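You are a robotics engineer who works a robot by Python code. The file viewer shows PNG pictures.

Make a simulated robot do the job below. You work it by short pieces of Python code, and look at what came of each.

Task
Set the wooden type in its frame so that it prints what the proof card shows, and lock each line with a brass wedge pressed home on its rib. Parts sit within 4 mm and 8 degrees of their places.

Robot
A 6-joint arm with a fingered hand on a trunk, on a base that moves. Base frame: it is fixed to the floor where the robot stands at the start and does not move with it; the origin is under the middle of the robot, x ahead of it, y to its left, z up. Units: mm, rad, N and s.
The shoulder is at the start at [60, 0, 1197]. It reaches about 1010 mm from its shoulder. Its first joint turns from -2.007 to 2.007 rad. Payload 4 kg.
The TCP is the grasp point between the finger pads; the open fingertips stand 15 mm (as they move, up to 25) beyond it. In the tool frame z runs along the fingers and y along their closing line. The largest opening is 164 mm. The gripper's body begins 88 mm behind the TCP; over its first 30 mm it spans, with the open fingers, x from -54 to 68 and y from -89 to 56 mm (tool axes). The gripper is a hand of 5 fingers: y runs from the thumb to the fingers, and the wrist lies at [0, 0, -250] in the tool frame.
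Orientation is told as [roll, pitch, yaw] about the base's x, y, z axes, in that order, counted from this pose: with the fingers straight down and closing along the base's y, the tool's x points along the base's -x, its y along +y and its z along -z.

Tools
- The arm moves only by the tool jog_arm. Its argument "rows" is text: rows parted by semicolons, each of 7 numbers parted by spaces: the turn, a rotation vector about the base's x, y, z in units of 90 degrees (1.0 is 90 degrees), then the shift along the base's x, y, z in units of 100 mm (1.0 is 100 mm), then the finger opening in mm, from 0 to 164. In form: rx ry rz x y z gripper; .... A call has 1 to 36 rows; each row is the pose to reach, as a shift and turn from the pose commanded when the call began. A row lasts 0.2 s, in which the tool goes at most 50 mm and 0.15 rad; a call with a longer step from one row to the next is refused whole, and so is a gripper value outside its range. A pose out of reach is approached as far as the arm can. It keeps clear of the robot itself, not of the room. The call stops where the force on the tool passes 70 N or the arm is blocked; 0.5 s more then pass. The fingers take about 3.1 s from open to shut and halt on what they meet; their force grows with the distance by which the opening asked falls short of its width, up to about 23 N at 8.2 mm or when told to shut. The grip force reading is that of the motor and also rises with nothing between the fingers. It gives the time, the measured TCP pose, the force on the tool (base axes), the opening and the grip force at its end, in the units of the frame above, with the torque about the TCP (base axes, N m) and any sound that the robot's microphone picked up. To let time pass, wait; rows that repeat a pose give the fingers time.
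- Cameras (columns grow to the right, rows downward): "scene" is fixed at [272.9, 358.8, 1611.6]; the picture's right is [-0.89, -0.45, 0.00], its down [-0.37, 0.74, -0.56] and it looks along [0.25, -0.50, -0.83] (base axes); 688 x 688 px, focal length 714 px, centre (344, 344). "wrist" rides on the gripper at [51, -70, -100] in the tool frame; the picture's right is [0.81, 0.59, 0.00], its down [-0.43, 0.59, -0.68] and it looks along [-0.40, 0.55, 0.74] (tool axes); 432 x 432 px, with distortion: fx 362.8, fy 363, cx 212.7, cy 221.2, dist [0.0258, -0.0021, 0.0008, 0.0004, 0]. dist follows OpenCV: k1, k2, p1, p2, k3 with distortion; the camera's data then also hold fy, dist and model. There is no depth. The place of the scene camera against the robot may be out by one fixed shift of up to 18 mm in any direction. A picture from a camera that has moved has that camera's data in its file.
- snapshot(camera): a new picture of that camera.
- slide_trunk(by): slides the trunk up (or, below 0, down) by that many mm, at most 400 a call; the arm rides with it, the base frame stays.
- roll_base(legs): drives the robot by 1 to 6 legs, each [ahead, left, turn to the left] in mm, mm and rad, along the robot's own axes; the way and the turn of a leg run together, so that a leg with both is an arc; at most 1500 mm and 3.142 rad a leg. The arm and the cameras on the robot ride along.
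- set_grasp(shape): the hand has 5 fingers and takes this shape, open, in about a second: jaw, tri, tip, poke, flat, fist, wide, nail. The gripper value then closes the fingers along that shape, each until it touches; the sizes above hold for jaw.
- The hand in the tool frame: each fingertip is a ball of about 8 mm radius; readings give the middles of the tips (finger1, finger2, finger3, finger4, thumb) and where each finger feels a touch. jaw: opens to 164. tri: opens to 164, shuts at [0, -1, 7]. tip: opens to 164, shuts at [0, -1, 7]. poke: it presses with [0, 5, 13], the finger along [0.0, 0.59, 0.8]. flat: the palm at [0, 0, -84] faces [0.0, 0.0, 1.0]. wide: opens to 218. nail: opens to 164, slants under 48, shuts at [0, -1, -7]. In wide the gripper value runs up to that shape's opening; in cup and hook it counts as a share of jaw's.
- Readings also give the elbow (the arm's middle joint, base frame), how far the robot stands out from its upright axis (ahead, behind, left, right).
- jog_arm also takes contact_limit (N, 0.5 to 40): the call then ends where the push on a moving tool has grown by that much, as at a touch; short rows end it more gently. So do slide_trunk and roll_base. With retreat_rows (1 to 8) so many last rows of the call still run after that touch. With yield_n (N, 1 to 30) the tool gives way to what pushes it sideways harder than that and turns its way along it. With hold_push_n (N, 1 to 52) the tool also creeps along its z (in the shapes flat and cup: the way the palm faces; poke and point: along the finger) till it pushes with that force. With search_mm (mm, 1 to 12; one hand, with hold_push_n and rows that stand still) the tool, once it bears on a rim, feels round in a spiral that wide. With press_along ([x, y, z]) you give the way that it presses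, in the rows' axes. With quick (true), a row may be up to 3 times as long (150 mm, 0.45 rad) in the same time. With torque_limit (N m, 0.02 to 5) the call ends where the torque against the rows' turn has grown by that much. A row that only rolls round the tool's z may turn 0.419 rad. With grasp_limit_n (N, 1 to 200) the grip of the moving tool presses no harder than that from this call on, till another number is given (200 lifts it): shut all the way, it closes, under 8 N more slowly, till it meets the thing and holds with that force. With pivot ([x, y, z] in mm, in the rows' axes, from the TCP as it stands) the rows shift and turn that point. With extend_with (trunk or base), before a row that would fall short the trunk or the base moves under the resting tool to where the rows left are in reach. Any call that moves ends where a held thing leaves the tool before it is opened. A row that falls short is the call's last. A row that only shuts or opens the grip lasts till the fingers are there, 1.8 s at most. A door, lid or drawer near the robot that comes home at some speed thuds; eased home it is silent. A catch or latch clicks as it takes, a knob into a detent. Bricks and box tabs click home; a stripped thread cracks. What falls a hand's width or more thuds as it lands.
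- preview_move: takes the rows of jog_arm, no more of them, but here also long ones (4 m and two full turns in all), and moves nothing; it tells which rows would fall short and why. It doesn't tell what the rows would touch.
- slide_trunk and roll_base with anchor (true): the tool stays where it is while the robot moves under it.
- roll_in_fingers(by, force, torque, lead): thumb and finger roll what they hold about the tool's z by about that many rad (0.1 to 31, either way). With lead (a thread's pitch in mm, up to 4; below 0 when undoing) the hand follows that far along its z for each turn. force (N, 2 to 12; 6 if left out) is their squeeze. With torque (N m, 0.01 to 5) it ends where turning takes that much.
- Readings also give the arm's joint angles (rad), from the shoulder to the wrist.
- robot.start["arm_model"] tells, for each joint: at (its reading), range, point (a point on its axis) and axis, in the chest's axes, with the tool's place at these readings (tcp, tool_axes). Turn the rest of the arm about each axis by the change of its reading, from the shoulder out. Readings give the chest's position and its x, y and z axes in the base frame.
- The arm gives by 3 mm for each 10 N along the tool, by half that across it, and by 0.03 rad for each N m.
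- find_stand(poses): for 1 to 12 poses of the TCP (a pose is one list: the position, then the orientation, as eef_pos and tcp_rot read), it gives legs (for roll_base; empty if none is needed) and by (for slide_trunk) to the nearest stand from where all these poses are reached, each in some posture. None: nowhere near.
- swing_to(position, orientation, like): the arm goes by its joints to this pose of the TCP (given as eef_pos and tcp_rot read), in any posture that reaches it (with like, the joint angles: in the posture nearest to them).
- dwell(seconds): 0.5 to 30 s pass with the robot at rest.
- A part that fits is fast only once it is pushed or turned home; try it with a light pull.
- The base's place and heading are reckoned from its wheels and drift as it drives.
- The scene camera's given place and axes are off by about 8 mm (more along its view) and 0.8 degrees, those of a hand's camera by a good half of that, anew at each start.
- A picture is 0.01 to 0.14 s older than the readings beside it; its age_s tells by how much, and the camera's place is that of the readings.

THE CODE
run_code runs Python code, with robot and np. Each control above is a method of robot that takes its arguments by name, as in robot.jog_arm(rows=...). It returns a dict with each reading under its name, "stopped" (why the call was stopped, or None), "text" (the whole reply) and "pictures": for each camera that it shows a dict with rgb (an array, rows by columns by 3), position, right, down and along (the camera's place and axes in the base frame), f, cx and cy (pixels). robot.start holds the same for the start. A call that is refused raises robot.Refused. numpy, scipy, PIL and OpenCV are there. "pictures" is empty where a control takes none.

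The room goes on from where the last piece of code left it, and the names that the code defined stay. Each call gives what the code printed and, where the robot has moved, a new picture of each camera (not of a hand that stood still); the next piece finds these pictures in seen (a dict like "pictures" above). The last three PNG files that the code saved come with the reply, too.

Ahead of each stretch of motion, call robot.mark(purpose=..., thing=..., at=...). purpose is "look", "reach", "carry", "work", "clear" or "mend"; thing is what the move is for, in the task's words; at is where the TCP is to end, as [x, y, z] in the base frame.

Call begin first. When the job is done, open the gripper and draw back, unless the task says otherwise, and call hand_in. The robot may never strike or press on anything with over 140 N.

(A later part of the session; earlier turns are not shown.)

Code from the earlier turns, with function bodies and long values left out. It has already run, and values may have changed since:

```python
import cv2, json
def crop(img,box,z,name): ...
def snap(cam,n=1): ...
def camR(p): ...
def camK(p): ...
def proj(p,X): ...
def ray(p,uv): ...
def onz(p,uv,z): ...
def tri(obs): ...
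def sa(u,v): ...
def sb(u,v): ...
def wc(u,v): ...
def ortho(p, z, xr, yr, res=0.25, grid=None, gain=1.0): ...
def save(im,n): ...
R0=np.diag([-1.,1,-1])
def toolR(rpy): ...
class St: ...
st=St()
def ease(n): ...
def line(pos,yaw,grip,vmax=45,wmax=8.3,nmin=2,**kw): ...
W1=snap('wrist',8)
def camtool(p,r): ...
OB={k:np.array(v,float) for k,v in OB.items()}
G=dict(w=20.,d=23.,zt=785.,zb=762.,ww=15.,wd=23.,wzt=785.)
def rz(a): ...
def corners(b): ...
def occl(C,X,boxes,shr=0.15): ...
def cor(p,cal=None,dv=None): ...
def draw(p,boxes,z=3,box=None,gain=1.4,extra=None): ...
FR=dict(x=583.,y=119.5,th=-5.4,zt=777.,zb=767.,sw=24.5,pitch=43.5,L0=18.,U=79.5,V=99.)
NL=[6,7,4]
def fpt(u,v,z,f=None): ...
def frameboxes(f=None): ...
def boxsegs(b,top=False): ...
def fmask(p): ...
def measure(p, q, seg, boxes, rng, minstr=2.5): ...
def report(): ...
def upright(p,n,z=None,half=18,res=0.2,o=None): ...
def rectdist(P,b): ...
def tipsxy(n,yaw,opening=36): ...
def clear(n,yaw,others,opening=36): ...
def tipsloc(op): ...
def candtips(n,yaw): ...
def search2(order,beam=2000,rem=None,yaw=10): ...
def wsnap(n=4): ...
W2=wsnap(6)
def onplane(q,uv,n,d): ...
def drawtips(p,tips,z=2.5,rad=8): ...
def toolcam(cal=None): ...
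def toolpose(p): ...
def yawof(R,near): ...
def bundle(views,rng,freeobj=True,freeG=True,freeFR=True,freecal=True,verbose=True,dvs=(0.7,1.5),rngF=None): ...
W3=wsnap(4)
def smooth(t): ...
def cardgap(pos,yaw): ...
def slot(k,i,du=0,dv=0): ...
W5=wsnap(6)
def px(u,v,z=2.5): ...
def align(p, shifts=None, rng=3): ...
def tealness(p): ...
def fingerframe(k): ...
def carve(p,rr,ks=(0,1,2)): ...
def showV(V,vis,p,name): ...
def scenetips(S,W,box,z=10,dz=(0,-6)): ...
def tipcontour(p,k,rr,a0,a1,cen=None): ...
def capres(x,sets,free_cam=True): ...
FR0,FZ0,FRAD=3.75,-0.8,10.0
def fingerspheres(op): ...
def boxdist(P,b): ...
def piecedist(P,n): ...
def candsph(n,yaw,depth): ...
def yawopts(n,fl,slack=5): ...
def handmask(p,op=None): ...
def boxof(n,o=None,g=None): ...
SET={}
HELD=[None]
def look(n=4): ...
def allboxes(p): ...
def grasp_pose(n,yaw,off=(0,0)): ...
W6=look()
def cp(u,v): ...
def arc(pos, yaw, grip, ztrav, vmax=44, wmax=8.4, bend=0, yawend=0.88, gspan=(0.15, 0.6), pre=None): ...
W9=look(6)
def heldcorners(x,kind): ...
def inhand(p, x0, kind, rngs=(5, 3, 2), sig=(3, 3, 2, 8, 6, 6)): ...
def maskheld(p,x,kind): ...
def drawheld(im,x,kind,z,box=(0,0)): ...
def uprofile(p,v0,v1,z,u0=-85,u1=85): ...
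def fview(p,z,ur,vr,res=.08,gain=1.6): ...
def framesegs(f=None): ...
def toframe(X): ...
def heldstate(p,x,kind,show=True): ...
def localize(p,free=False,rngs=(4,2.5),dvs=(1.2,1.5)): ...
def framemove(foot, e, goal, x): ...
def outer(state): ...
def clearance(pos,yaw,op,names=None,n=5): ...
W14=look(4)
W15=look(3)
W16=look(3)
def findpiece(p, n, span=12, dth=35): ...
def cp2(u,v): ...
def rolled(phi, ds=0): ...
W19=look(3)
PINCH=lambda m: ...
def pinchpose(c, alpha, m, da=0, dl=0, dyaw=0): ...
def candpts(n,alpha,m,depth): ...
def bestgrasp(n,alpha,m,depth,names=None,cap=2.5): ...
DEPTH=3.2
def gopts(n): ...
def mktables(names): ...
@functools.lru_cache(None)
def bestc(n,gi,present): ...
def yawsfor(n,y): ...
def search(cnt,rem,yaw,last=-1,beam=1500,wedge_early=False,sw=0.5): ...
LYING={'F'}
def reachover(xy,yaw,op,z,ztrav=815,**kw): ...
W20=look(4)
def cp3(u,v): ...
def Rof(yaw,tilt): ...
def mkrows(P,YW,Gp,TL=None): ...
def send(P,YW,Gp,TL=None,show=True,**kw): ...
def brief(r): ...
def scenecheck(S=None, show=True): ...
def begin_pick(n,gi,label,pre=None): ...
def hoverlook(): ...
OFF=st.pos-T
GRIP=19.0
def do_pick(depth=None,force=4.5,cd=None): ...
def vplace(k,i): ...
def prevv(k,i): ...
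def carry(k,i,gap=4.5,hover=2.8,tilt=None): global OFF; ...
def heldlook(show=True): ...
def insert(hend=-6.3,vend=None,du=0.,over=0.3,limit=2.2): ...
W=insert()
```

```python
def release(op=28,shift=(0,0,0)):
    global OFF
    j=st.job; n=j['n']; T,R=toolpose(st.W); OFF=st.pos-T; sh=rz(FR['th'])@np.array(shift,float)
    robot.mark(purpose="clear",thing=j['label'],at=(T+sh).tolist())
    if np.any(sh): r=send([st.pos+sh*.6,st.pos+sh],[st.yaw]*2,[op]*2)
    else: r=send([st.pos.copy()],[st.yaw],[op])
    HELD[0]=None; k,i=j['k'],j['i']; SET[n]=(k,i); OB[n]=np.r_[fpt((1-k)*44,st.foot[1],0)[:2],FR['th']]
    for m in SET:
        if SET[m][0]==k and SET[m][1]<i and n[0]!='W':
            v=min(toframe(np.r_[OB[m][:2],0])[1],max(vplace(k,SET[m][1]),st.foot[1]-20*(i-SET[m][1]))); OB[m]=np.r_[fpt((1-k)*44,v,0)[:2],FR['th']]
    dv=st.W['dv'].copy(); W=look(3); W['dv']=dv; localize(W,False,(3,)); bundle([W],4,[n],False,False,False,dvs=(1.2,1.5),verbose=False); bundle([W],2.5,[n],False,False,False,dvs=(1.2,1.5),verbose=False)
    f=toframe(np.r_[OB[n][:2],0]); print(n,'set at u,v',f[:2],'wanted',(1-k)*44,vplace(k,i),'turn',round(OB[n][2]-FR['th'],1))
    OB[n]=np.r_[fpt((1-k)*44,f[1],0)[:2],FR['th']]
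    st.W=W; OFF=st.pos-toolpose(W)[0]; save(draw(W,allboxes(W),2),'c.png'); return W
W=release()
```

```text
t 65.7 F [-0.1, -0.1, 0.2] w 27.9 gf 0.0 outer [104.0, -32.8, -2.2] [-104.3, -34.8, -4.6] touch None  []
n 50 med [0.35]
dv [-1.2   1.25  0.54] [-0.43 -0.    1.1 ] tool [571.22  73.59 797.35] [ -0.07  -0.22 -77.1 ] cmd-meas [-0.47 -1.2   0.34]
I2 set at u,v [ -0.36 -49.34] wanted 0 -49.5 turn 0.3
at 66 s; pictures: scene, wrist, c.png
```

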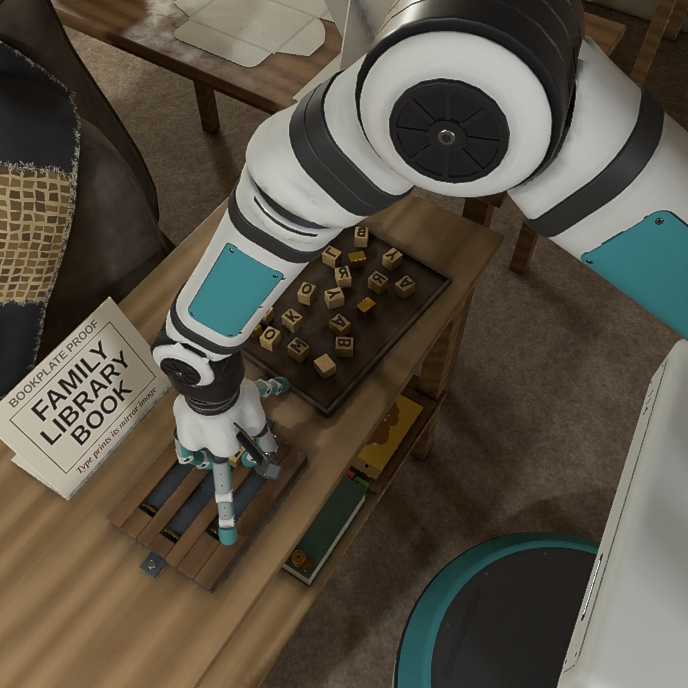

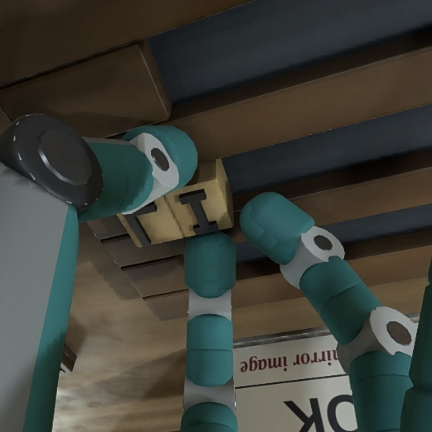

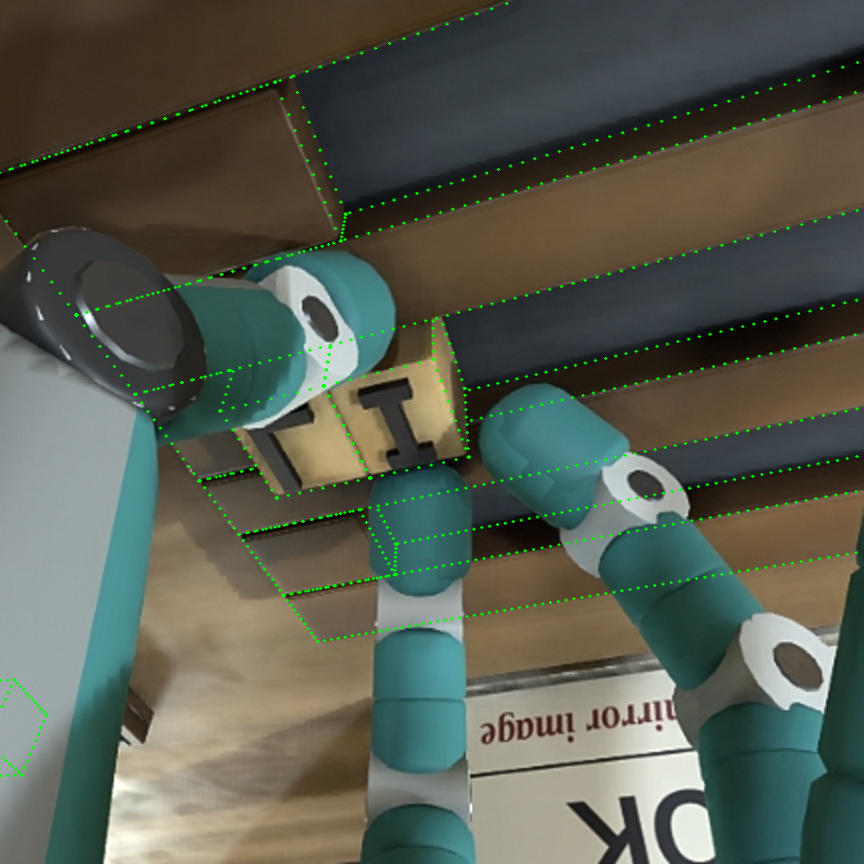

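```python
S=scenecheck()
W=begin_pick('B2',0,'wooden type B')
```

```text
weak in scene: {'W1': np.int64(2), 'I1': np.int64(2), 'L2': np.int64(1), 'I2': np.int64(1)}
B2 plan (array([-3., -3., 12., 26.]), np.float64(-2.2), np.float64(4.6), np.float64(-7.2)) yaw -35
rows 10 card 103
t 68.2 F [0.2, -0.8, 1.0] w 25.5 gf 0.1 outer [113.3, -37.3, -10.9] [-112.8, -35.2, -11.0] touch None  []
n 62 med [0.33]
dv [-0.91 -0.35  1.52] [ 0.39 -1.77  2.48] tool [ 517.73 -146.93  811.29] [  0.07   0.03 -34.65] cmd-meas [-2.2   0.4  -0.95]
B2 shift [0.03 0.59 0.01]
at 68 s; pictures: scene, wrist, a.png
```

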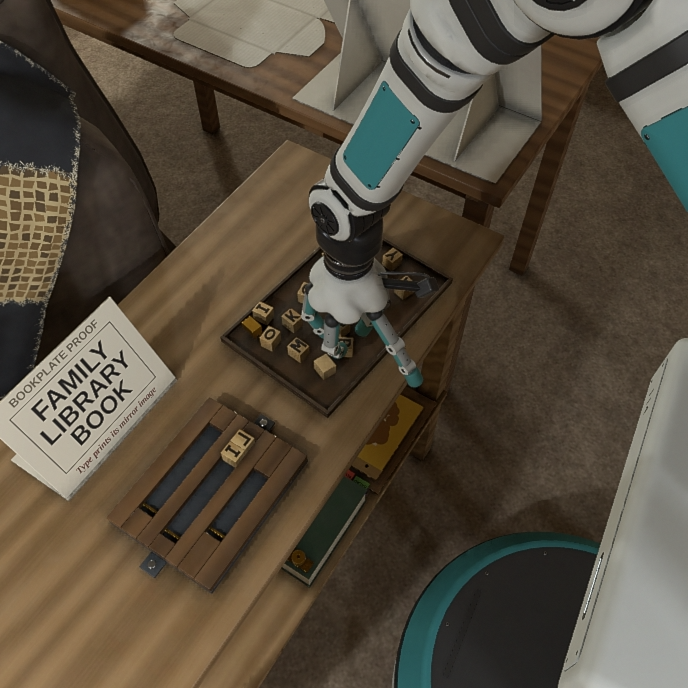

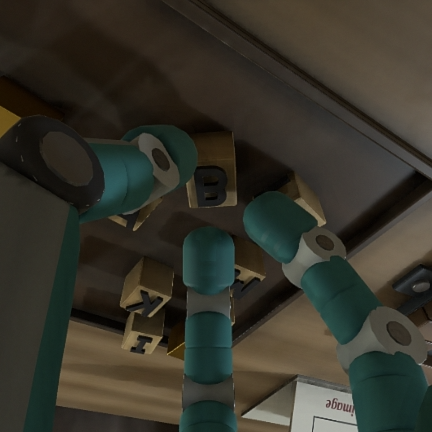

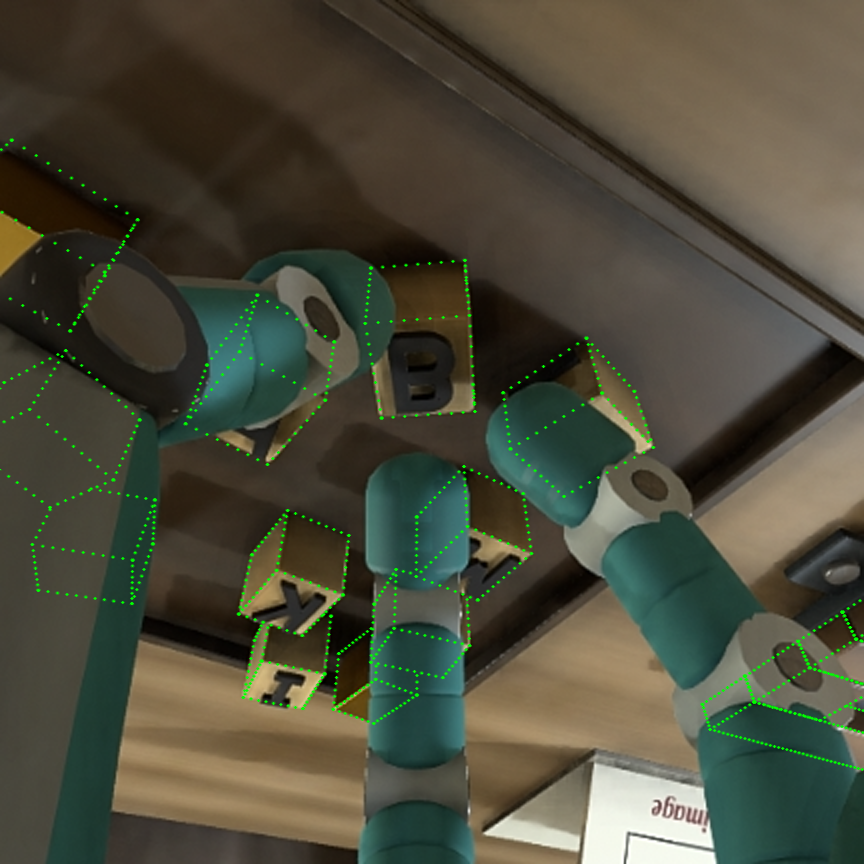

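```python
for m,al in ((1,0),(-1,180),(-1,0),(1,180)):
    a_=OB['B2'][2]+al; cd=bestgrasp('B2',a_,m,DEPTH); xy,yaw=pinchpose(OB['B2'],a_,m,*cd[0][:3]); print(m,al,cd,np.round(yawsfor('B2',yaw)),clearance(np.r_[xy,G['zt']-4],yaw,cd[0][3]))
for m,al in ((-1,0),(1,180)):
    a_=OB['F'][2]+al; cd=bestgrasp('F',a_,m,3.5); xy,yaw=pinchpose(OB['F'],a_,m,*cd[0][:3]); print('F',m,al,cd,np.round(yawsfor('F',yaw)),clearance(np.r_[xy,789],yaw,cd[0][3]))
```

```text
1 0 (array([-3., -3., 12., 26.]), np.float64(-2.5), np.float64(4.8), np.float64(-7.2)) [-35.] ([(-2.5, 'F'), (-2.2, 'B2'), (12.0, 'M'), (14.8, 'A1'), (31.6, 'W3')], [(4.8, 'R1'), (9.7, 'Y1')], [(-7.2, 'Y1'), (6.3, 'R1')])
-1 180 (array([ 0.,  0., -4., 31.]), np.float64(3.4), np.float64(4.7), np.float64(3.8)) [-267.] ([(3.4, 'B2'), (11.6, 'M'), (12.0, 'F'), (15.8, 'A1'), (32.6, 'K')], [(4.7, 'R1'), (14.6, 'Y1')], [(3.8, 'Y1'), (11.1, 'R1')])
-1 0 (array([ 4.,  0., 12., 33.]), np.float64(-0.1), np.float64(1.3), np.float64(1.6)) [-71.] ([(-0.1, 'F'), (0.6, 'A1'), (1.8, 'B2'), (5.9, 'M'), (22.2, 'K')], [(1.3, 'R2'), (21.3, 'A2')], [(1.6, 'R2'), (6.7, 'W3')])
1 180 (array([  3.,   0., -12.,  33.]), np.float64(2.8), np.float64(7.2), np.float64(-1.8)) [-239.] ([(2.8, 'B2'), (8.8, 'M'), (9.9, 'A1'), (10.0, 'F'), (16.0, 'W3')], [(7.2, 'O2'), (18.0, 'Y1')], [(-1.8, 'O2'), (-0.3, 'Y1')])
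F -1 0 (array([-3. , -3. , 12. , 27.5]), np.float64(-2.7), np.float64(23.7), np.float64(37.8)) [-124.] ([(-2.7, 'B2'), (-2.6, 'M'), (-2.4, 'F'), (13.6, 'A1'), (38.8, 'O1')], [(23.7, 'L2'), (43.1, 'I2')], [(37.8, 'L2'), (54.5, 'B2')])
F 1 180 (array([  2. ,   4. , -12. ,  27.5]), np.float64(1.0), np.float64(2.3), np.float64(-7.8)) [68.] ([(1.0, 'M'), (1.1, 'F'), (11.8, 'B2'), (31.5, 'A1'), (35.6, 'K')], [(2.3, 'W3'), (23.3, 'R2')], [(-7.8, 'W3'), (25.7, 'A1')])
at 68 s; pictures: none, as the robot has not moved
```

```python
print('B2 later',bestgrasp('B2',OB['B2'][2],-1,DEPTH,[k for k in OB if k not in('A1','R2','B1')]))
def plan(n,gi,depth=None):
    al,m,pt=gopts(n)[gi]; cd=bestgrasp(n,al,m,depth or DEPTH); xy,yaw=pinchpose(OB[n],al,m,*cd[0][:3])
    print(n,gi,cd,np.round(yawsfor(n,yaw)),clearance(np.r_[xy,G['zt']-4],yaw,cd[0][3],n=3)); return cd
cd=plan('B1',0)
OFF=st.pos-toolpose(st.W)[0]
if cd[1]>1: W=begin_pick('B1',0,'wooden type B')
```

```text
B2 later (array([ 0.,  0.,  0., 31.]), np.float64(3.2), np.float64(5.1), np.float64(12.6))
B1 0 (array([-1., -1., -8., 33.]), np.float64(2.5), np.float64(68.7), np.float64(53.9)) [35.] ([(2.5, 'B1'), (2.5, 'W2'), (8.5, 'Y2')], [(68.7, 'L1'), (92.4, 'B1')], [(53.9, 'L1'), (75.0, 'B1')])
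B1 plan (array([-1., -1., -8., 33.]), np.float64(2.5), np.float64(68.7), np.float64(53.9)) yaw 35
rows 11 card 137
t 71.6 F [1.1, 0.5, 0.1] w 31.1 gf 0.1 outer [113.3, -37.3, -10.9] [-112.8, -35.2, -11.0] touch None  []
n 158 med [0.3]
dv [ 1.69 -1.4   1.74] [ 2.11 -1.76  0.95] tool [ 587.36 -347.18  810.08] [ 0.29  0.02 35.61] cmd-meas [-0.97  0.23 -1.2 ]
B1 shift [-0.35 -0.02 -2.99]
at 72 s; pictures: scene, wrist, a.png
```

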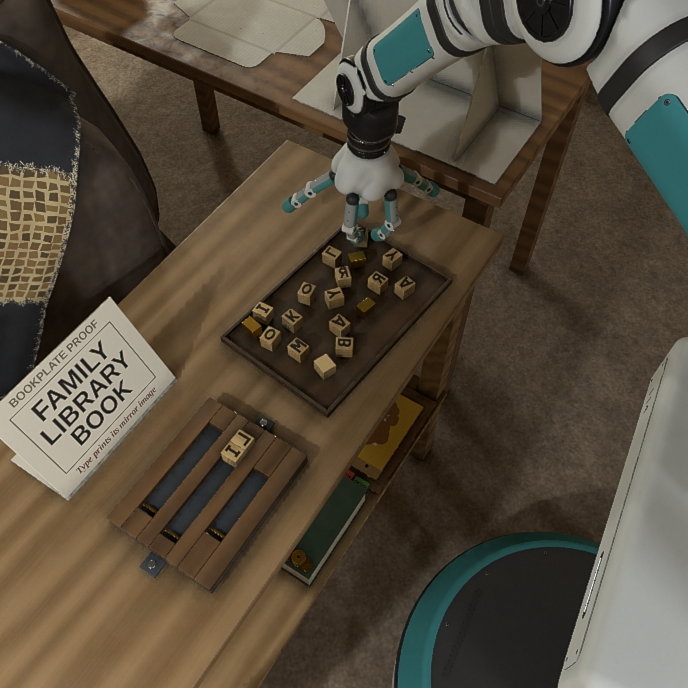

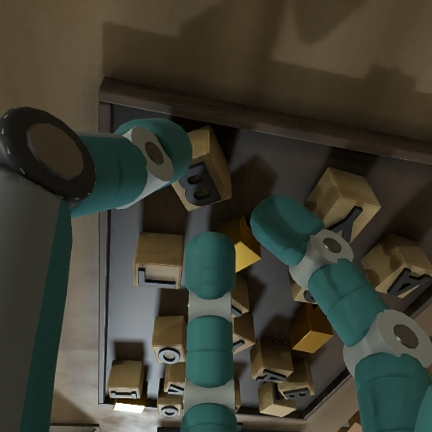

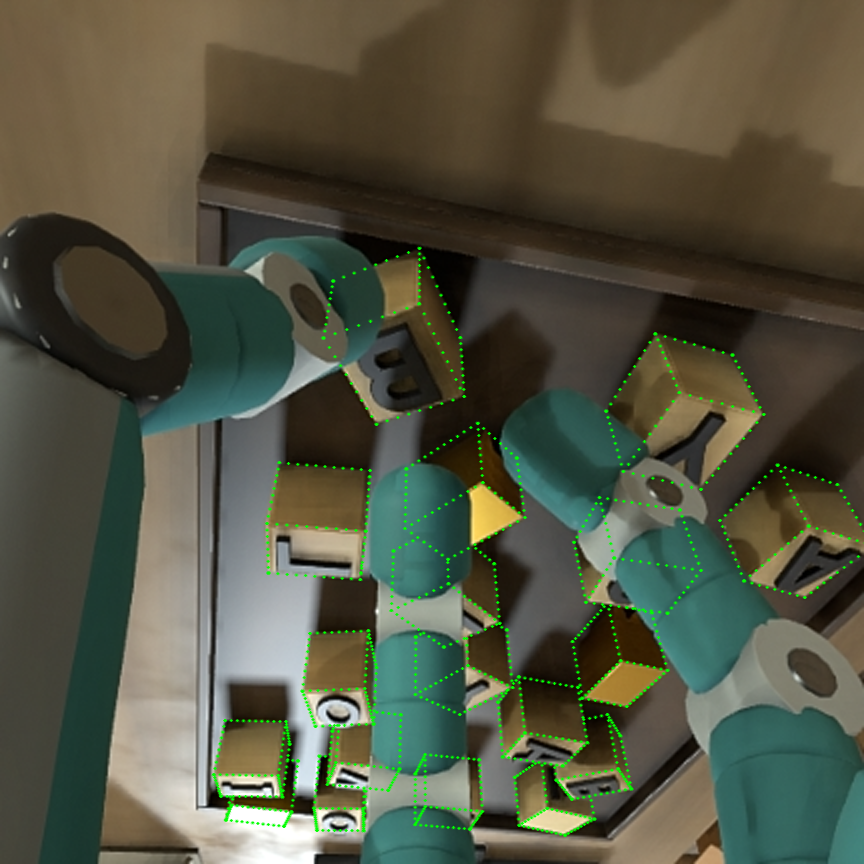

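```python
def settle_ih():
    st.IH[4:]=0; st.IH[2]=np.clip(toolpose(st.W)[0][2]-boxof(HELD[0])[6],st.IH[2]-.6,st.IH[2]+.6)
def gripok():
    t=st.last.get('touch'); m=st.job['m']
    return bool(t) and t[4] is not None and t[2 if m>0 else 1] is not None and 19.5<st.last['width']<25
W=do_pick()
if W is not None and gripok():
    settle_ih(); W=carry(1,2)
```

```text
descend (np.float64(-1.0), np.float64(-3.0), 0) room 2.2
t 73.1 F [-1.0, 0.1, -0.3] w 31.1 gf 0.1 outer [113.3, -37.3, -10.9] [-112.8, -35.2, -11.0] touch [None, None, None, None, [3.4, -25.6, 16.9]]  []
t 74.4 F [0.2, -0.4, -0.1] w 26.6 gf 3.2 outer [106.2, -33.4, -5.4] [-105.3, -34.8, -3.9] touch [None, [3.9, 13.3, 5.3], [-10.0, 10.4, 6.5], None, [-2.4, -12.1, 5.6]]  []
inhand [-2.29  0.58 -4.65 69.11  0.01 -2.68] n 23 med 0.11
expected [-2.75 -0.07 -4.   72.    0.    0.  ]
n 118 med [0.25]
dv [-0.12 -0.19  0.01] [1.28 0.63 1.62] tool [ 591.01 -345.18  788.84] [ 0.39  0.06 40.5 ] cmd-meas [-1.95 -0.64  0.34]
at 74 s; pictures: scene, wrist, a.png
```

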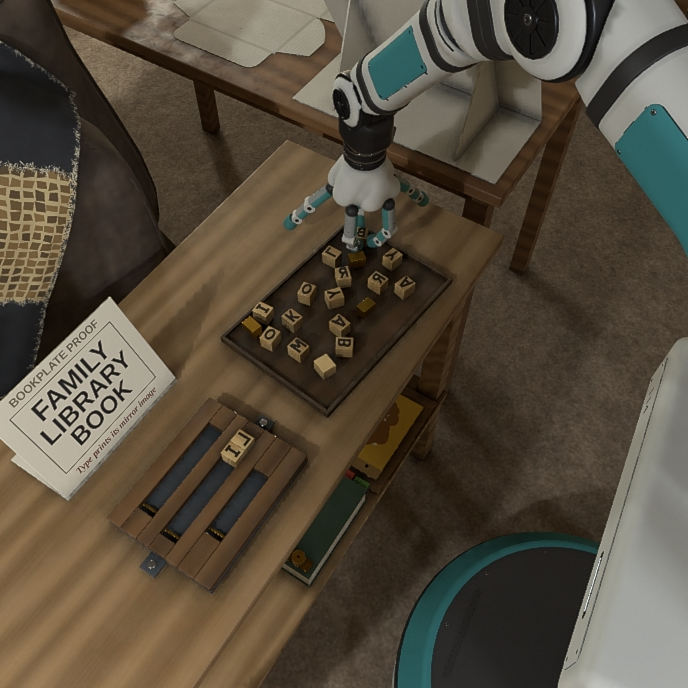

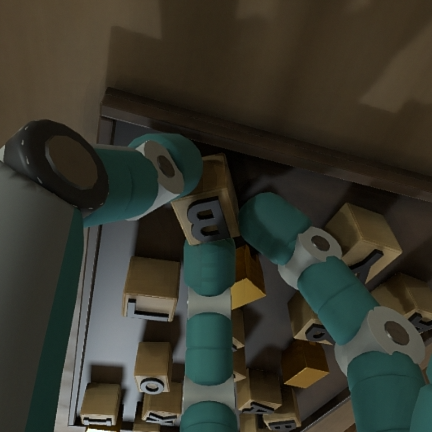

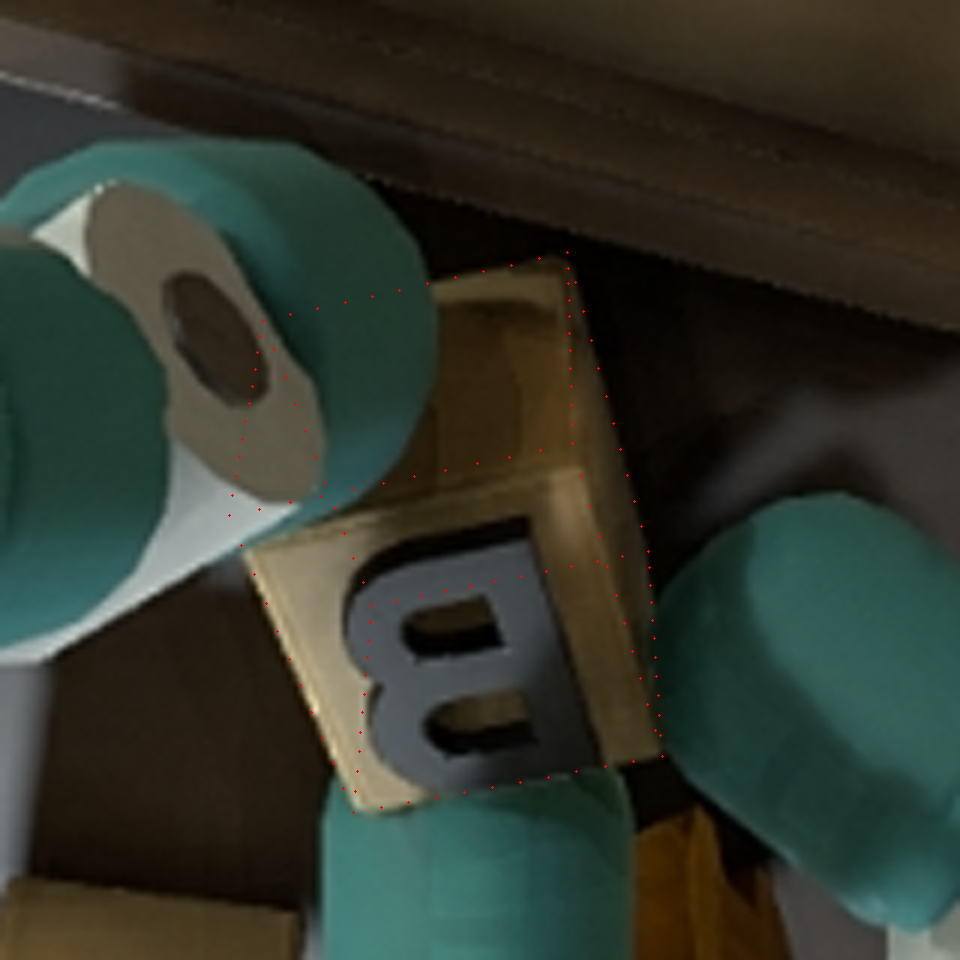

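```python
WB=W
OB['B1'][2]-=180
cands=[W1,W2,W3,W5,W6,W9,W14,W15,W16,W19,W20,WB]
ims=[]
for n in [k for k in OB if k[0]!='W' and k not in SET and k!='F']:
    sc=[]
    for p in cands:
        if n=='A1' and p not in (): pass
        q=cor(p); c=corners(boxof(n))[:4]; c=np.r_[c,c.mean(0)[None]]
        if ((c-q['position'])@q['along']).min()<40: continue
        uv=proj(q,c)
        if uv.min()<0 or uv.max()>431: continue
        iu=uv.astype(int); vis=1-fmask(p)[iu[:,1],iu[:,0]].mean()
        if n=='B2' and not(p is W20 or p is WB): continue
        if n=='A1' and any(p is z for z in (W1,W2,W3,W5,W6)): continue
        sc.append((cv2.contourArea(uv[:4].astype(np.float32))*vis**6,id(p),p))
    p=max(sc,key=lambda a:a[0])[2]; ims.append(upright(p,n,G['zt']+2,res=.18))
while len(ims)%7: ims.append(ims[0]*0)
save(np.vstack([np.hstack(ims[i:i+7]) for i in range(0,len(ims),7)]),'a.png')
HELD[0]=None; print(OB['B1']); plan('B1',0); plan('B1',1)
```

```text
[ 592.09 -344.25  -67.53]
B1 0 (array([ 1., -3., 12., 31.]), np.float64(2.7), np.float64(11.6), np.float64(19.9)) [-128.] ([(2.7, 'B1'), (3.0, 'W2'), (14.5, 'Y2')], [(11.6, 'O2'), (38.5, 'L1')], [(19.9, 'O2'), (21.6, 'L1')])
B1 1 (array([ 0., -3., 12., 33.]), np.float64(2.9), np.float64(70.4), np.float64(56.7)) [16.] ([(2.9, 'W2'), (3.1, 'B1'), (4.9, 'L1')], [(70.4, 'Y2'), (90.8, 'L1')], [(56.7, 'Y2'), (75.4, 'L1')])
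at 74 s; pictures: a.png
```

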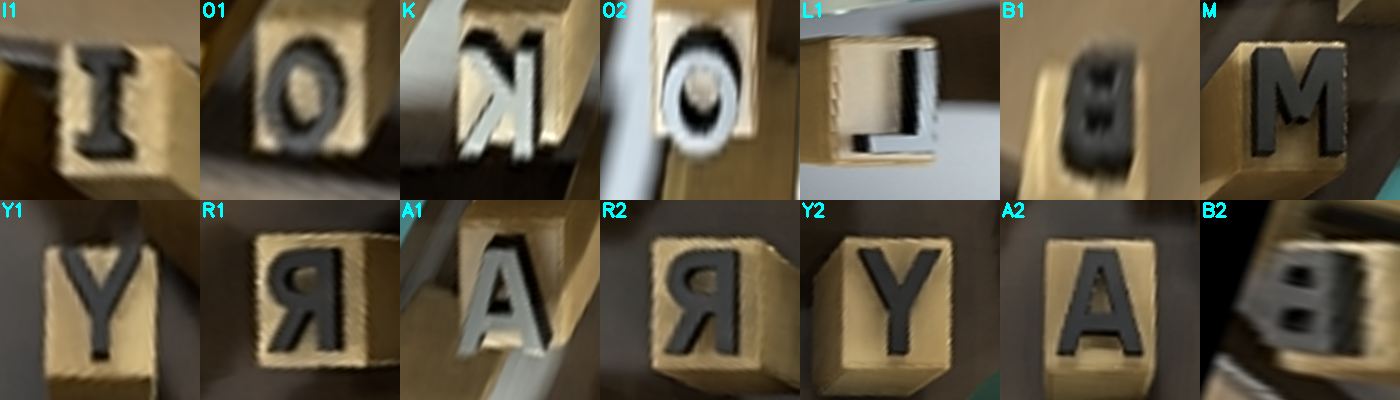

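```python
def piecedist(P,n):
    b=boxof(n); d=boxdist(P,b)
    if n[0]!='W' and n not in LYING: d=np.minimum(d,boxdist(P,(b[0],b[1],b[2],18,14,b[6],b[6]+3)))
    return d
T,R=toolpose(WB); c=T+R@st.IH[:3]; OB['B1']=np.r_[c[:2],yawof(R,st.yaw)[2]+st.IH[3]-180]; print(OB['B1'])
OFF=st.pos-T-[0,0,.5]
robot.mark(purpose="mend",thing="wooden type B",at=[*OB['B1'][:2],790.5])
r=send([st.pos.copy()],[st.yaw],[32])
def begin_pick(n,gi,label,pre=None,purpose="reach",minroom=0.5):
    al,m,pt=gopts(n)[gi]; cd=bestgrasp(n,al,m,DEPTH); xy,yaw=pinchpose(OB[n],al,m,*cd[0][:3]); ys=yawsfor(n,yaw); yaw=min(ys,key=lambda y:abs(y-st.yaw))
    print(n,'plan',cd,'yaw',round(yaw))
    if cd[1]<minroom: print('no room, not moving'); return None
    st.job=dict(n=n,gi=gi,al=al,m=m,pt=pt,cd=cd[0],label=label)
    robot.mark(purpose=purpose,thing=label,at=[*xy,G['zt']-4])
    far=np.linalg.norm(xy-(st.pos-OFF)[:2])>30
    r=reachover(xy,yaw,cd[0][3],G['zt']+16.5,817 if far else 809,pre=pre)
    return hoverlook()
W=begin_pick('B1',1,'wooden type B',purpose="mend")
```

```text
[ 592.4  -343.27  -70.4 ]
t 75.5 F [0.3, -0.1, 0.2] w 33.0 gf 0.1 outer [104.5, -33.4, -5.2] [-108.7, -34.6, -7.2] touch None  []
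B1 plan (array([ -2.,   4., -12.,  33.]), np.float64(1.7), np.float64(32.6), np.float64(19.3)) yaw -10
rows 10 card 281
t 78.0 F [0.5, 0.2, -0.2] w 32.8 gf 0.0 outer [109.2, -35.2, -6.0] [-112.2, -36.3, -10.0] touch None  []
n 65 med [0.38]
dv [0.21 0.24 0.51] [ 0.83 -0.05  0.39] tool [ 601.66 -343.71  810.33] [ -0.11   0.06 -10.02] cmd-meas [-1.07 -0.78  0.32]
B1 shift [ 0.11 -0.25 -0.24]
at 78 s; pictures: scene, wrist, a.png
```

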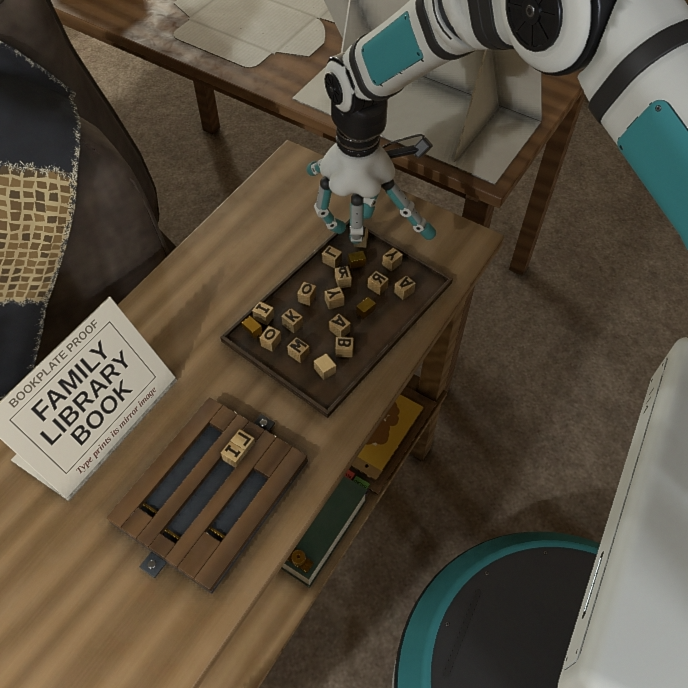

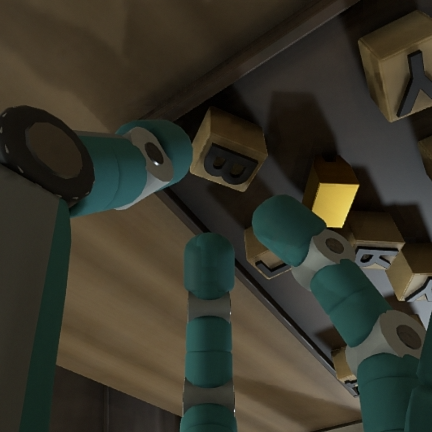

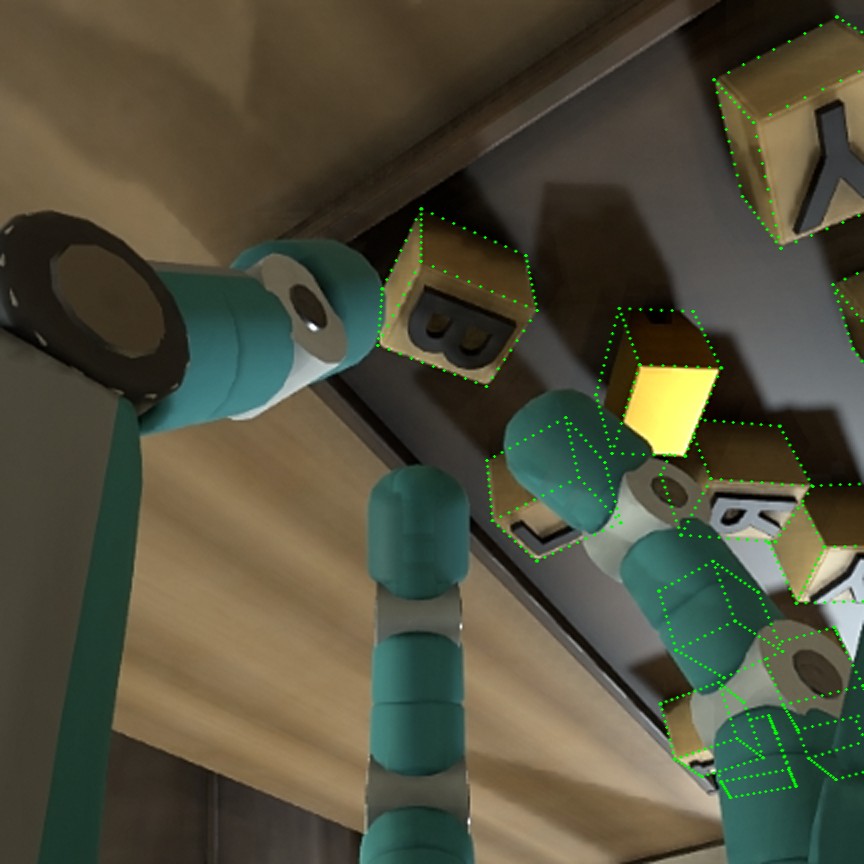

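```python
def gripok():
    t=st.last.get('touch'); m=st.job['m']
    return bool(t) and t[4] is not None and t[2 if m>0 else 1] is not None and 19.5<st.last['width']<25.5 and abs(((st.IH[3]-(72 if m>0 else 108))+90)%180-90)<8
W=do_pick()
if W is not None and gripok():
    settle_ih(); W=carry(1,2)
```

```text
descend (np.float64(-2.0), np.float64(4.0), np.float64(-12.0)) room 2.0
t 79.3 F [-0.3, -0.3, -0.4] w 32.8 gf 0.0 outer [109.2, -35.2, -6.0] [-112.2, -36.3, -10.0] touch None  []
t 80.4 F [0.1, 0.6, -0.9] w 23.8 gf 4.7 outer [109.2, -35.2, -6.0] [-110.4, -35.1, -8.8] touch [None, [8.3, 10.9, 5.6], None, None, [2.3, -11.9, 6.0]]  []
inhand [  9.1   -1.77  -3.75 -70.96   0.52  -1.41] n 24 med 0.08
expected [  9.4   -2.24  -4.   -72.     0.     0.  ]
n 60 med [0.31]
dv [-0.29 -0.48 -0.11] [ 1.73 -0.45  0.61] tool [ 601.85 -340.55  789.87] [0.23 0.12 1.18] cmd-meas [-1.09 -1.17  0.66]
rows 21 card 37
t 85.5 F [0.0, 1.0, -0.1] w 23.4 gf 4.4 outer [99.4, -31.9, 1.2] [-95.7, -31.0, 1.2] touch [None, [10.3, 11.3, 6.6], None, None, [2.6, -11.9, 6.2]]  []
inhand [  9.08  -2.04  -3.91 -69.87   0.69  -0.66] n 26 med 0.27
n 57 med [0.44]
dv [ 0.98  0.05 -0.23] [-1.6  -0.1  -0.06] tool [576.67 102.61 806.16] [ 0.24  0.02 65.12] cmd-meas [-0.47 -1.69  0.22]
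foot u,v,h [ -0.23 -24.19   2.79] top [ -0.39 -24.46  23.56] turn [ 0.75 -0.43  1.12]
at 86 s; pictures: scene, wrist, a.png
```

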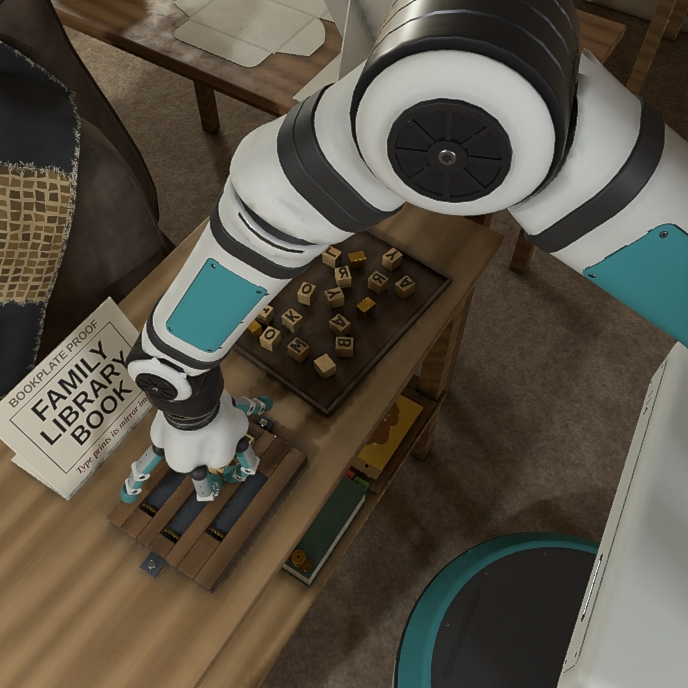

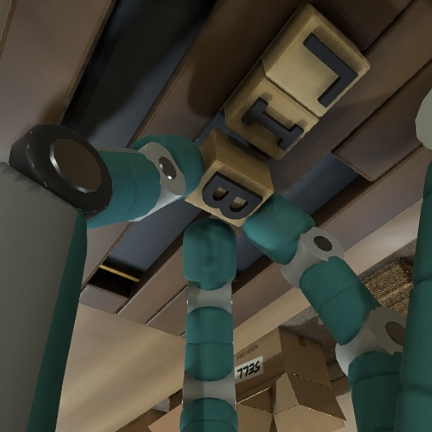

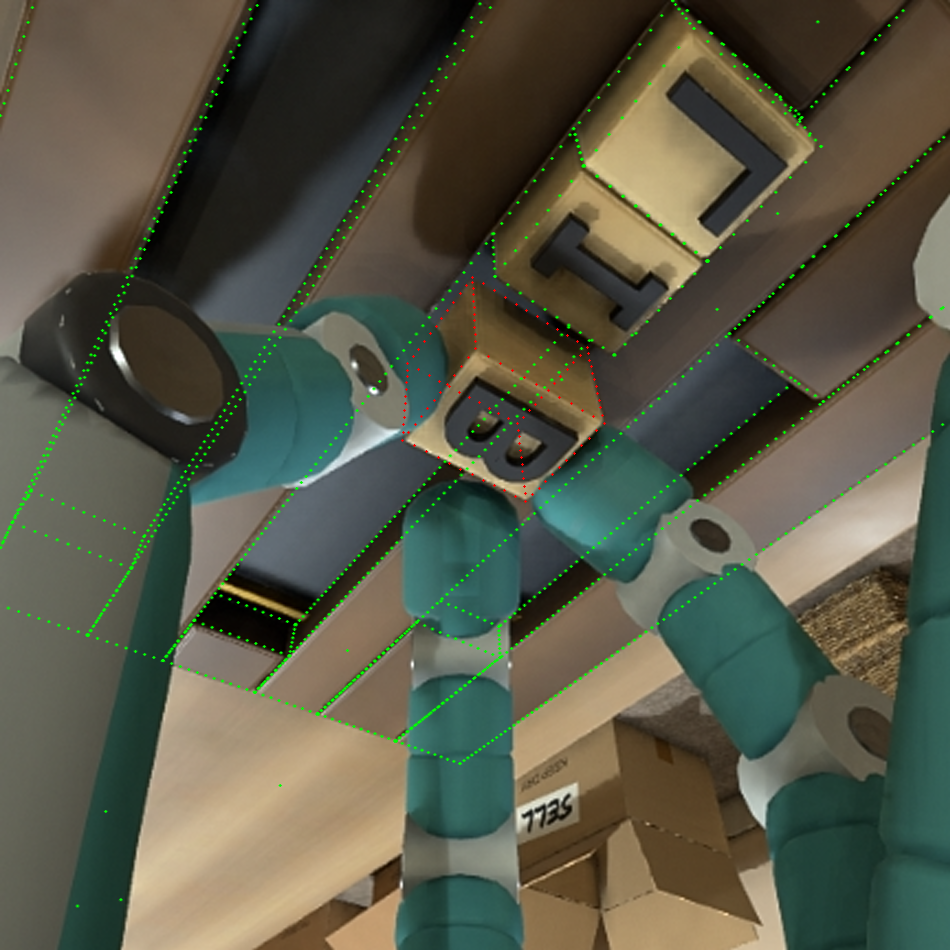

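```python
def seated(hend=-6.3): 
    k=st.job['k']; return abs(st.foot[0]-(1-k)*44)<1.2 and st.foot[2]<hend+1.5 and max(abs(st.e))<5
W=insert()
if seated(): W=release()
```

```text
t 88.1 F [0.5, 0.3, 0.4] w 23.4 gf 4.8 outer [99.4, -31.9, 1.2] [-95.7, -31.0, 1.2] touch [None, [9.7, 11.2, 6.1], None, None, [2.0, -12.4, 6.9]] STOP stopped in row 8: the force on the tool changed by as much as was aske []
rows 8
inhand [  8.75  -1.4   -3.79 -69.36  -0.21   0.38] n 21 med 0.15
n 49 med [0.43]
dv [ 0.45  1.13 -0.74] [-0.23 -0.42  0.1 ] tool [576.01  97.93 796.08] [ 0.3   0.07 64.07] cmd-meas [ 0.79 -1.23 -1.28]
foot u,v,h [ -1.47 -28.69  -7.39] top [ -1.22 -28.63  13.38] turn [-0.17  0.69  0.58]
at 88 s; pictures: scene, wrist, a.png
```

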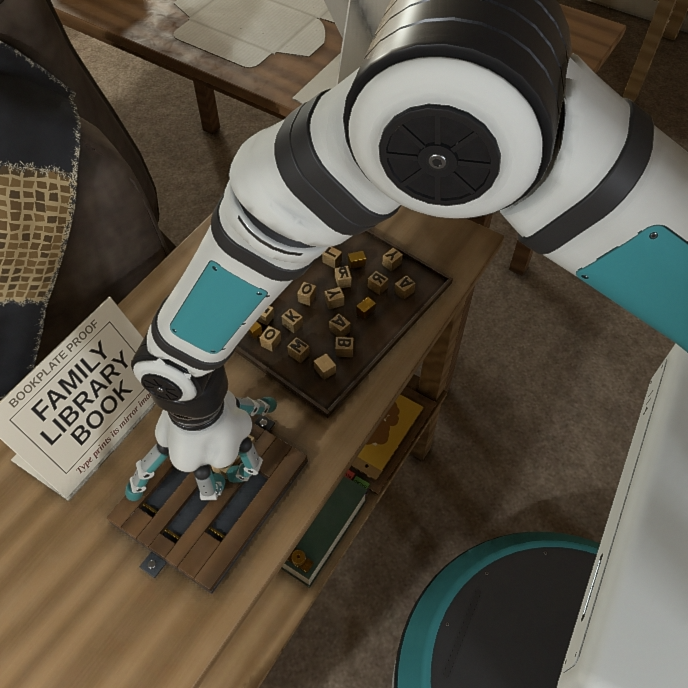

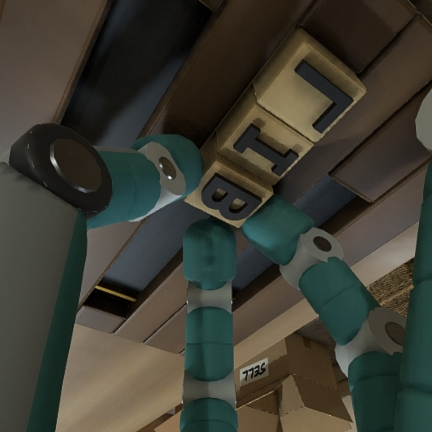

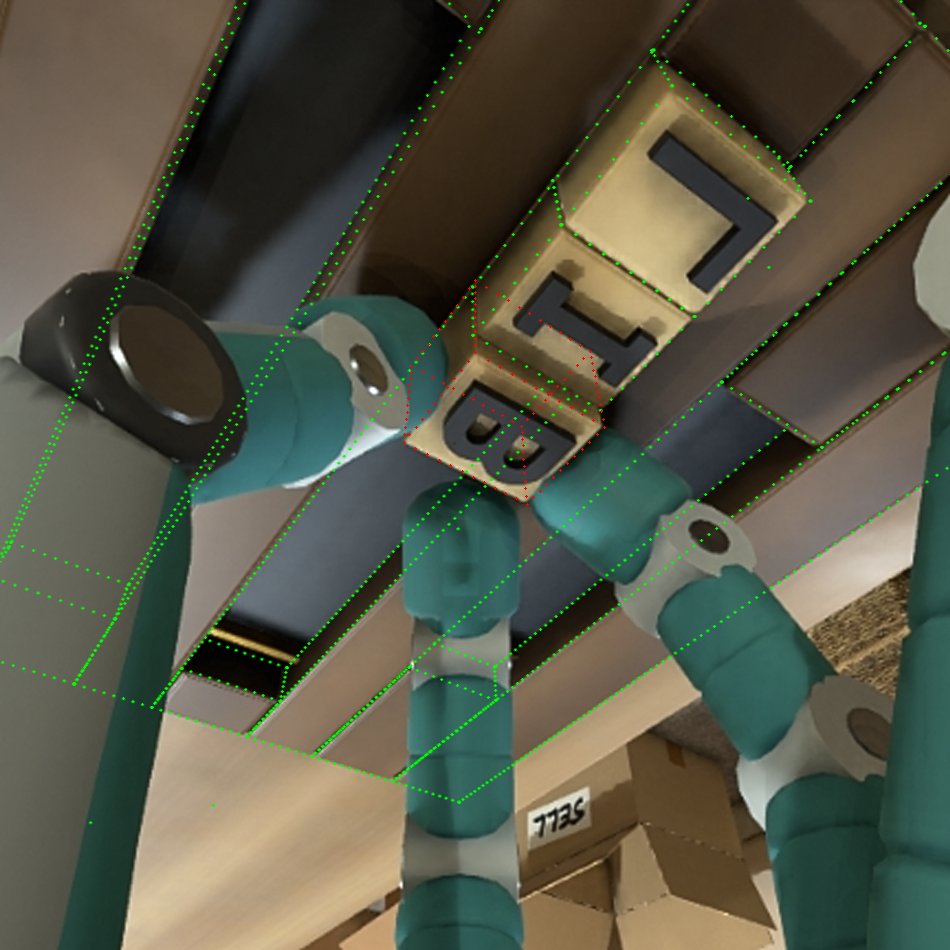

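```python
print('camera',toframe(cor(W)['position']))
save(fview(W,FR['zt'],(-85,85),(-105,30),.14,2.2),'a.png')
```

```text
camera [ 47.76 -89.67 108.58]
at 88 s; pictures: a.png
```

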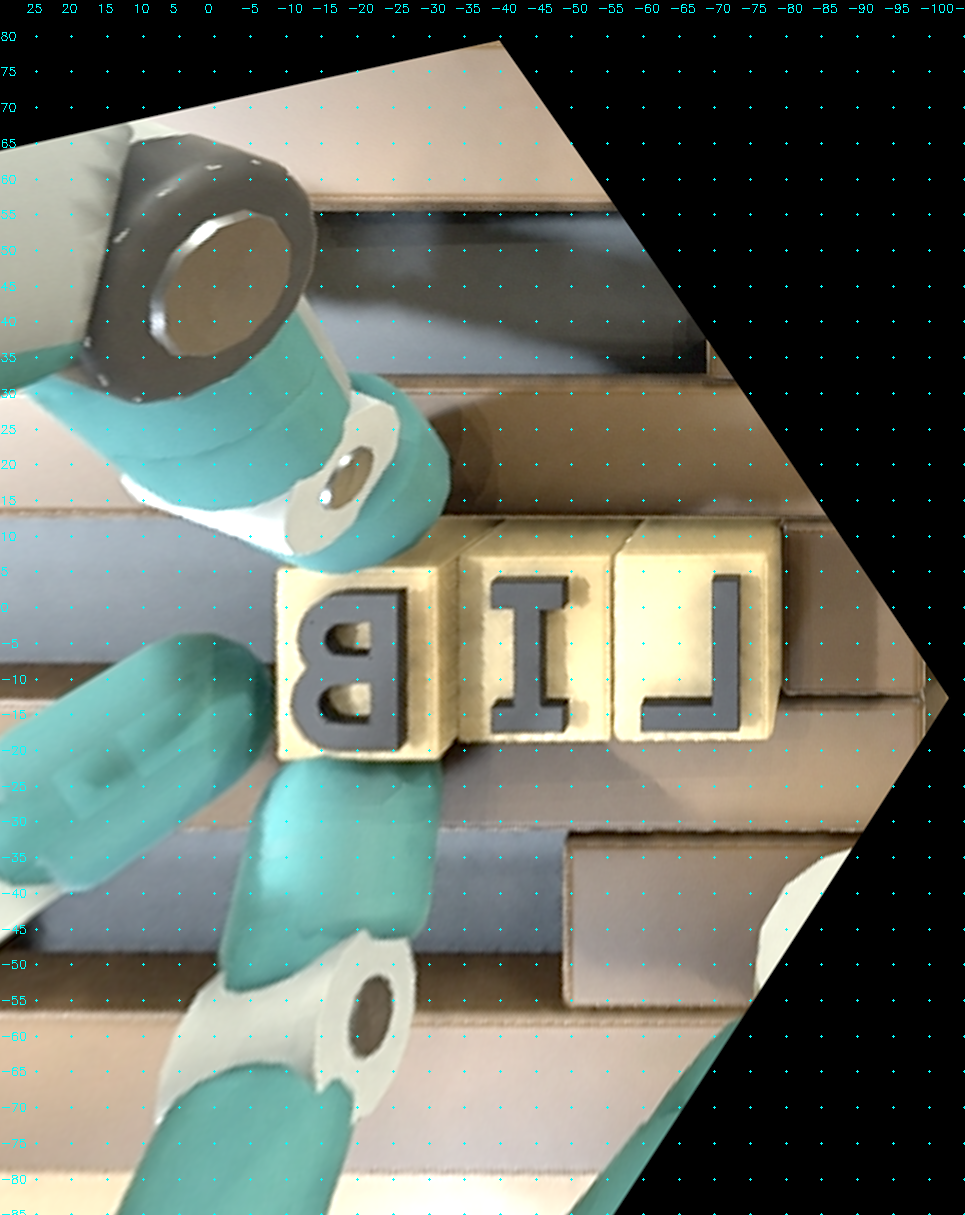

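```python
W=release()
S=scenecheck()
for n,gis in (('R2',(0,1)),('A1',(0,1)),('A2',(0,1)),('R1',(0,1)),('Y1',(0,1)),('Y2',(0,1))):
    for gi in gis: plan(n,gi)
```

```text
t 89.0 F [0.1, 0.1, 0.0] w 27.4 gf 0.1 outer [99.4, -31.9, 1.2] [-95.7, -31.0, 1.2] touch None  []
n 67 med [0.42]
dv [ 0.58  1.05 -0.55] [-0.45 -0.7  -0.02] tool [576.12  97.71 796.25] [ 0.3   0.09 64.08] cmd-meas [ 0.68 -1.01 -1.45]
B1 set at u,v [ -0.4  -29.46] wanted 0 -29.5 turn -0.1
weak in scene: {'B1': np.int64(1), 'L2': np.int64(1), 'I2': 0}
R2 0 (array([ 1. ,  4. , -8. , 27.5]), np.float64(2.0), np.float64(5.9), np.float64(2.1)) [-92.] ([(2.0, 'R2'), (2.1, 'A2'), (2.3, 'R1')], [(5.9, 'B2'), (29.7, 'A1')], [(2.1, 'B2'), (18.9, 'A1')])
R2 1 (array([ -3.,  -3., -12.,  26.]), np.float64(-2.2), np.float64(7.6), np.float64(-5.8)) [48.] ([(-2.2, 'A2'), (-2.2, 'R2'), (-2.2, 'W3')], [(7.6, 'O2'), (38.8, 'Y1')], [(-5.8, 'O2'), (24.0, 'Y1')])
A1 0 (array([-2.,  3., -4., 26.]), np.float64(-2.4), np.float64(3.6), np.float64(-0.4)) [-274.] ([(-2.4, 'B2'), (-2.4, 'W3'), (-1.3, 'A1')], [(3.6, 'W2'), (19.4, 'R1')], [(-0.4, 'W2'), (3.4, 'M')])
A1 1 (array([-1. ,  3. ,  8. , 27.5]), np.float64(-0.5), np.float64(21.5), np.float64(9.4)) [-118.] ([(-0.5, 'Y1'), (-0.4, 'B2'), (0.0, 'A1')], [(21.5, 'A2'), (25.5, 'M')], [(9.4, 'M'), (12.7, 'F')])
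A2 0 (array([ 0., -2.,  0., 31.]), np.float64(3.2), np.float64(17.9), np.float64(0.9)) [-4.] ([(3.2, 'A2'), (3.9, 'R2'), (15.1, 'W3')], [(17.9, 'W2'), (23.7, 'L1')], [(0.9, 'W2'), (22.3, 'L1')])
A2 1 (array([ 0., -3.,  0., 31.]), np.float64(2.8), np.float64(18.1), np.float64(1.1)) [-220.] ([(2.8, 'R2'), (3.2, 'A2'), (13.8, 'W3')], [(18.1, 'W2'), (22.5, 'L1')], [(1.1, 'W2'), (20.5, 'L1')])
R1 0 (array([-1. ,  0. , -4. , 27.5]), np.float64(0.0), np.float64(2.1), np.float64(-9.7)) [-127.] ([(0.0, 'L1'), (0.3, 'W2'), (0.4, 'R1')], [(2.1, 'K'), (12.8, 'I1')], [(-9.7, 'K'), (5.9, 'A2')])
R1 1 (array([ 2.,  0., -4., 26.]), np.float64(-0.0), np.float64(17.9), np.float64(6.5)) [17.] ([(-0.0, 'L1'), (0.2, 'R1'), (0.4, 'W2')], [(17.9, 'A2'), (23.4, 'Y2')], [(6.5, 'A2'), (11.2, 'Y2')])
Y1 0 (array([ 0.,  1.,  0., 26.]), np.float64(-0.8), np.float64(22.8), np.float64(7.5)) [-24.] ([(-0.8, 'A1'), (-0.8, 'O2'), (0.9, 'Y1')], [(22.8, 'L1'), (55.6, 'W2')], [(7.5, 'L1'), (41.3, 'W3')])
Y1 1 (array([ 0.,  4., -4., 26.]), np.float64(-1.5), np.float64(7.6), np.float64(1.0)) [-244.] ([(-1.5, 'W3'), (-1.1, 'O2'), (0.9, 'Y1')], [(7.6, 'F'), (11.1, 'M')], [(1.0, 'M'), (1.2, 'F')])
Y2 0 (array([ 1., -3.,  0., 29.]), np.float64(2.7), np.float64(53.0), np.float64(45.4)) [1.] ([(2.7, 'A2'), (2.8, 'Y2'), (4.7, 'R2')], [(53.0, 'L1'), (69.2, 'W2')], [(45.4, 'L1'), (54.3, 'W2')])
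Y2 1 (array([ 1.,  0.,  0., 29.]), np.float64(2.8), np.float64(41.7), np.float64(24.6)) [-215.] ([(2.8, 'Y2'), (3.1, 'R2'), (11.0, 'W2')], [(41.7, 'A2'), (50.6, 'W3')], [(24.6, 'A2'), (41.3, 'W3')])
at 89 s; pictures: scene, wrist, c.png
```

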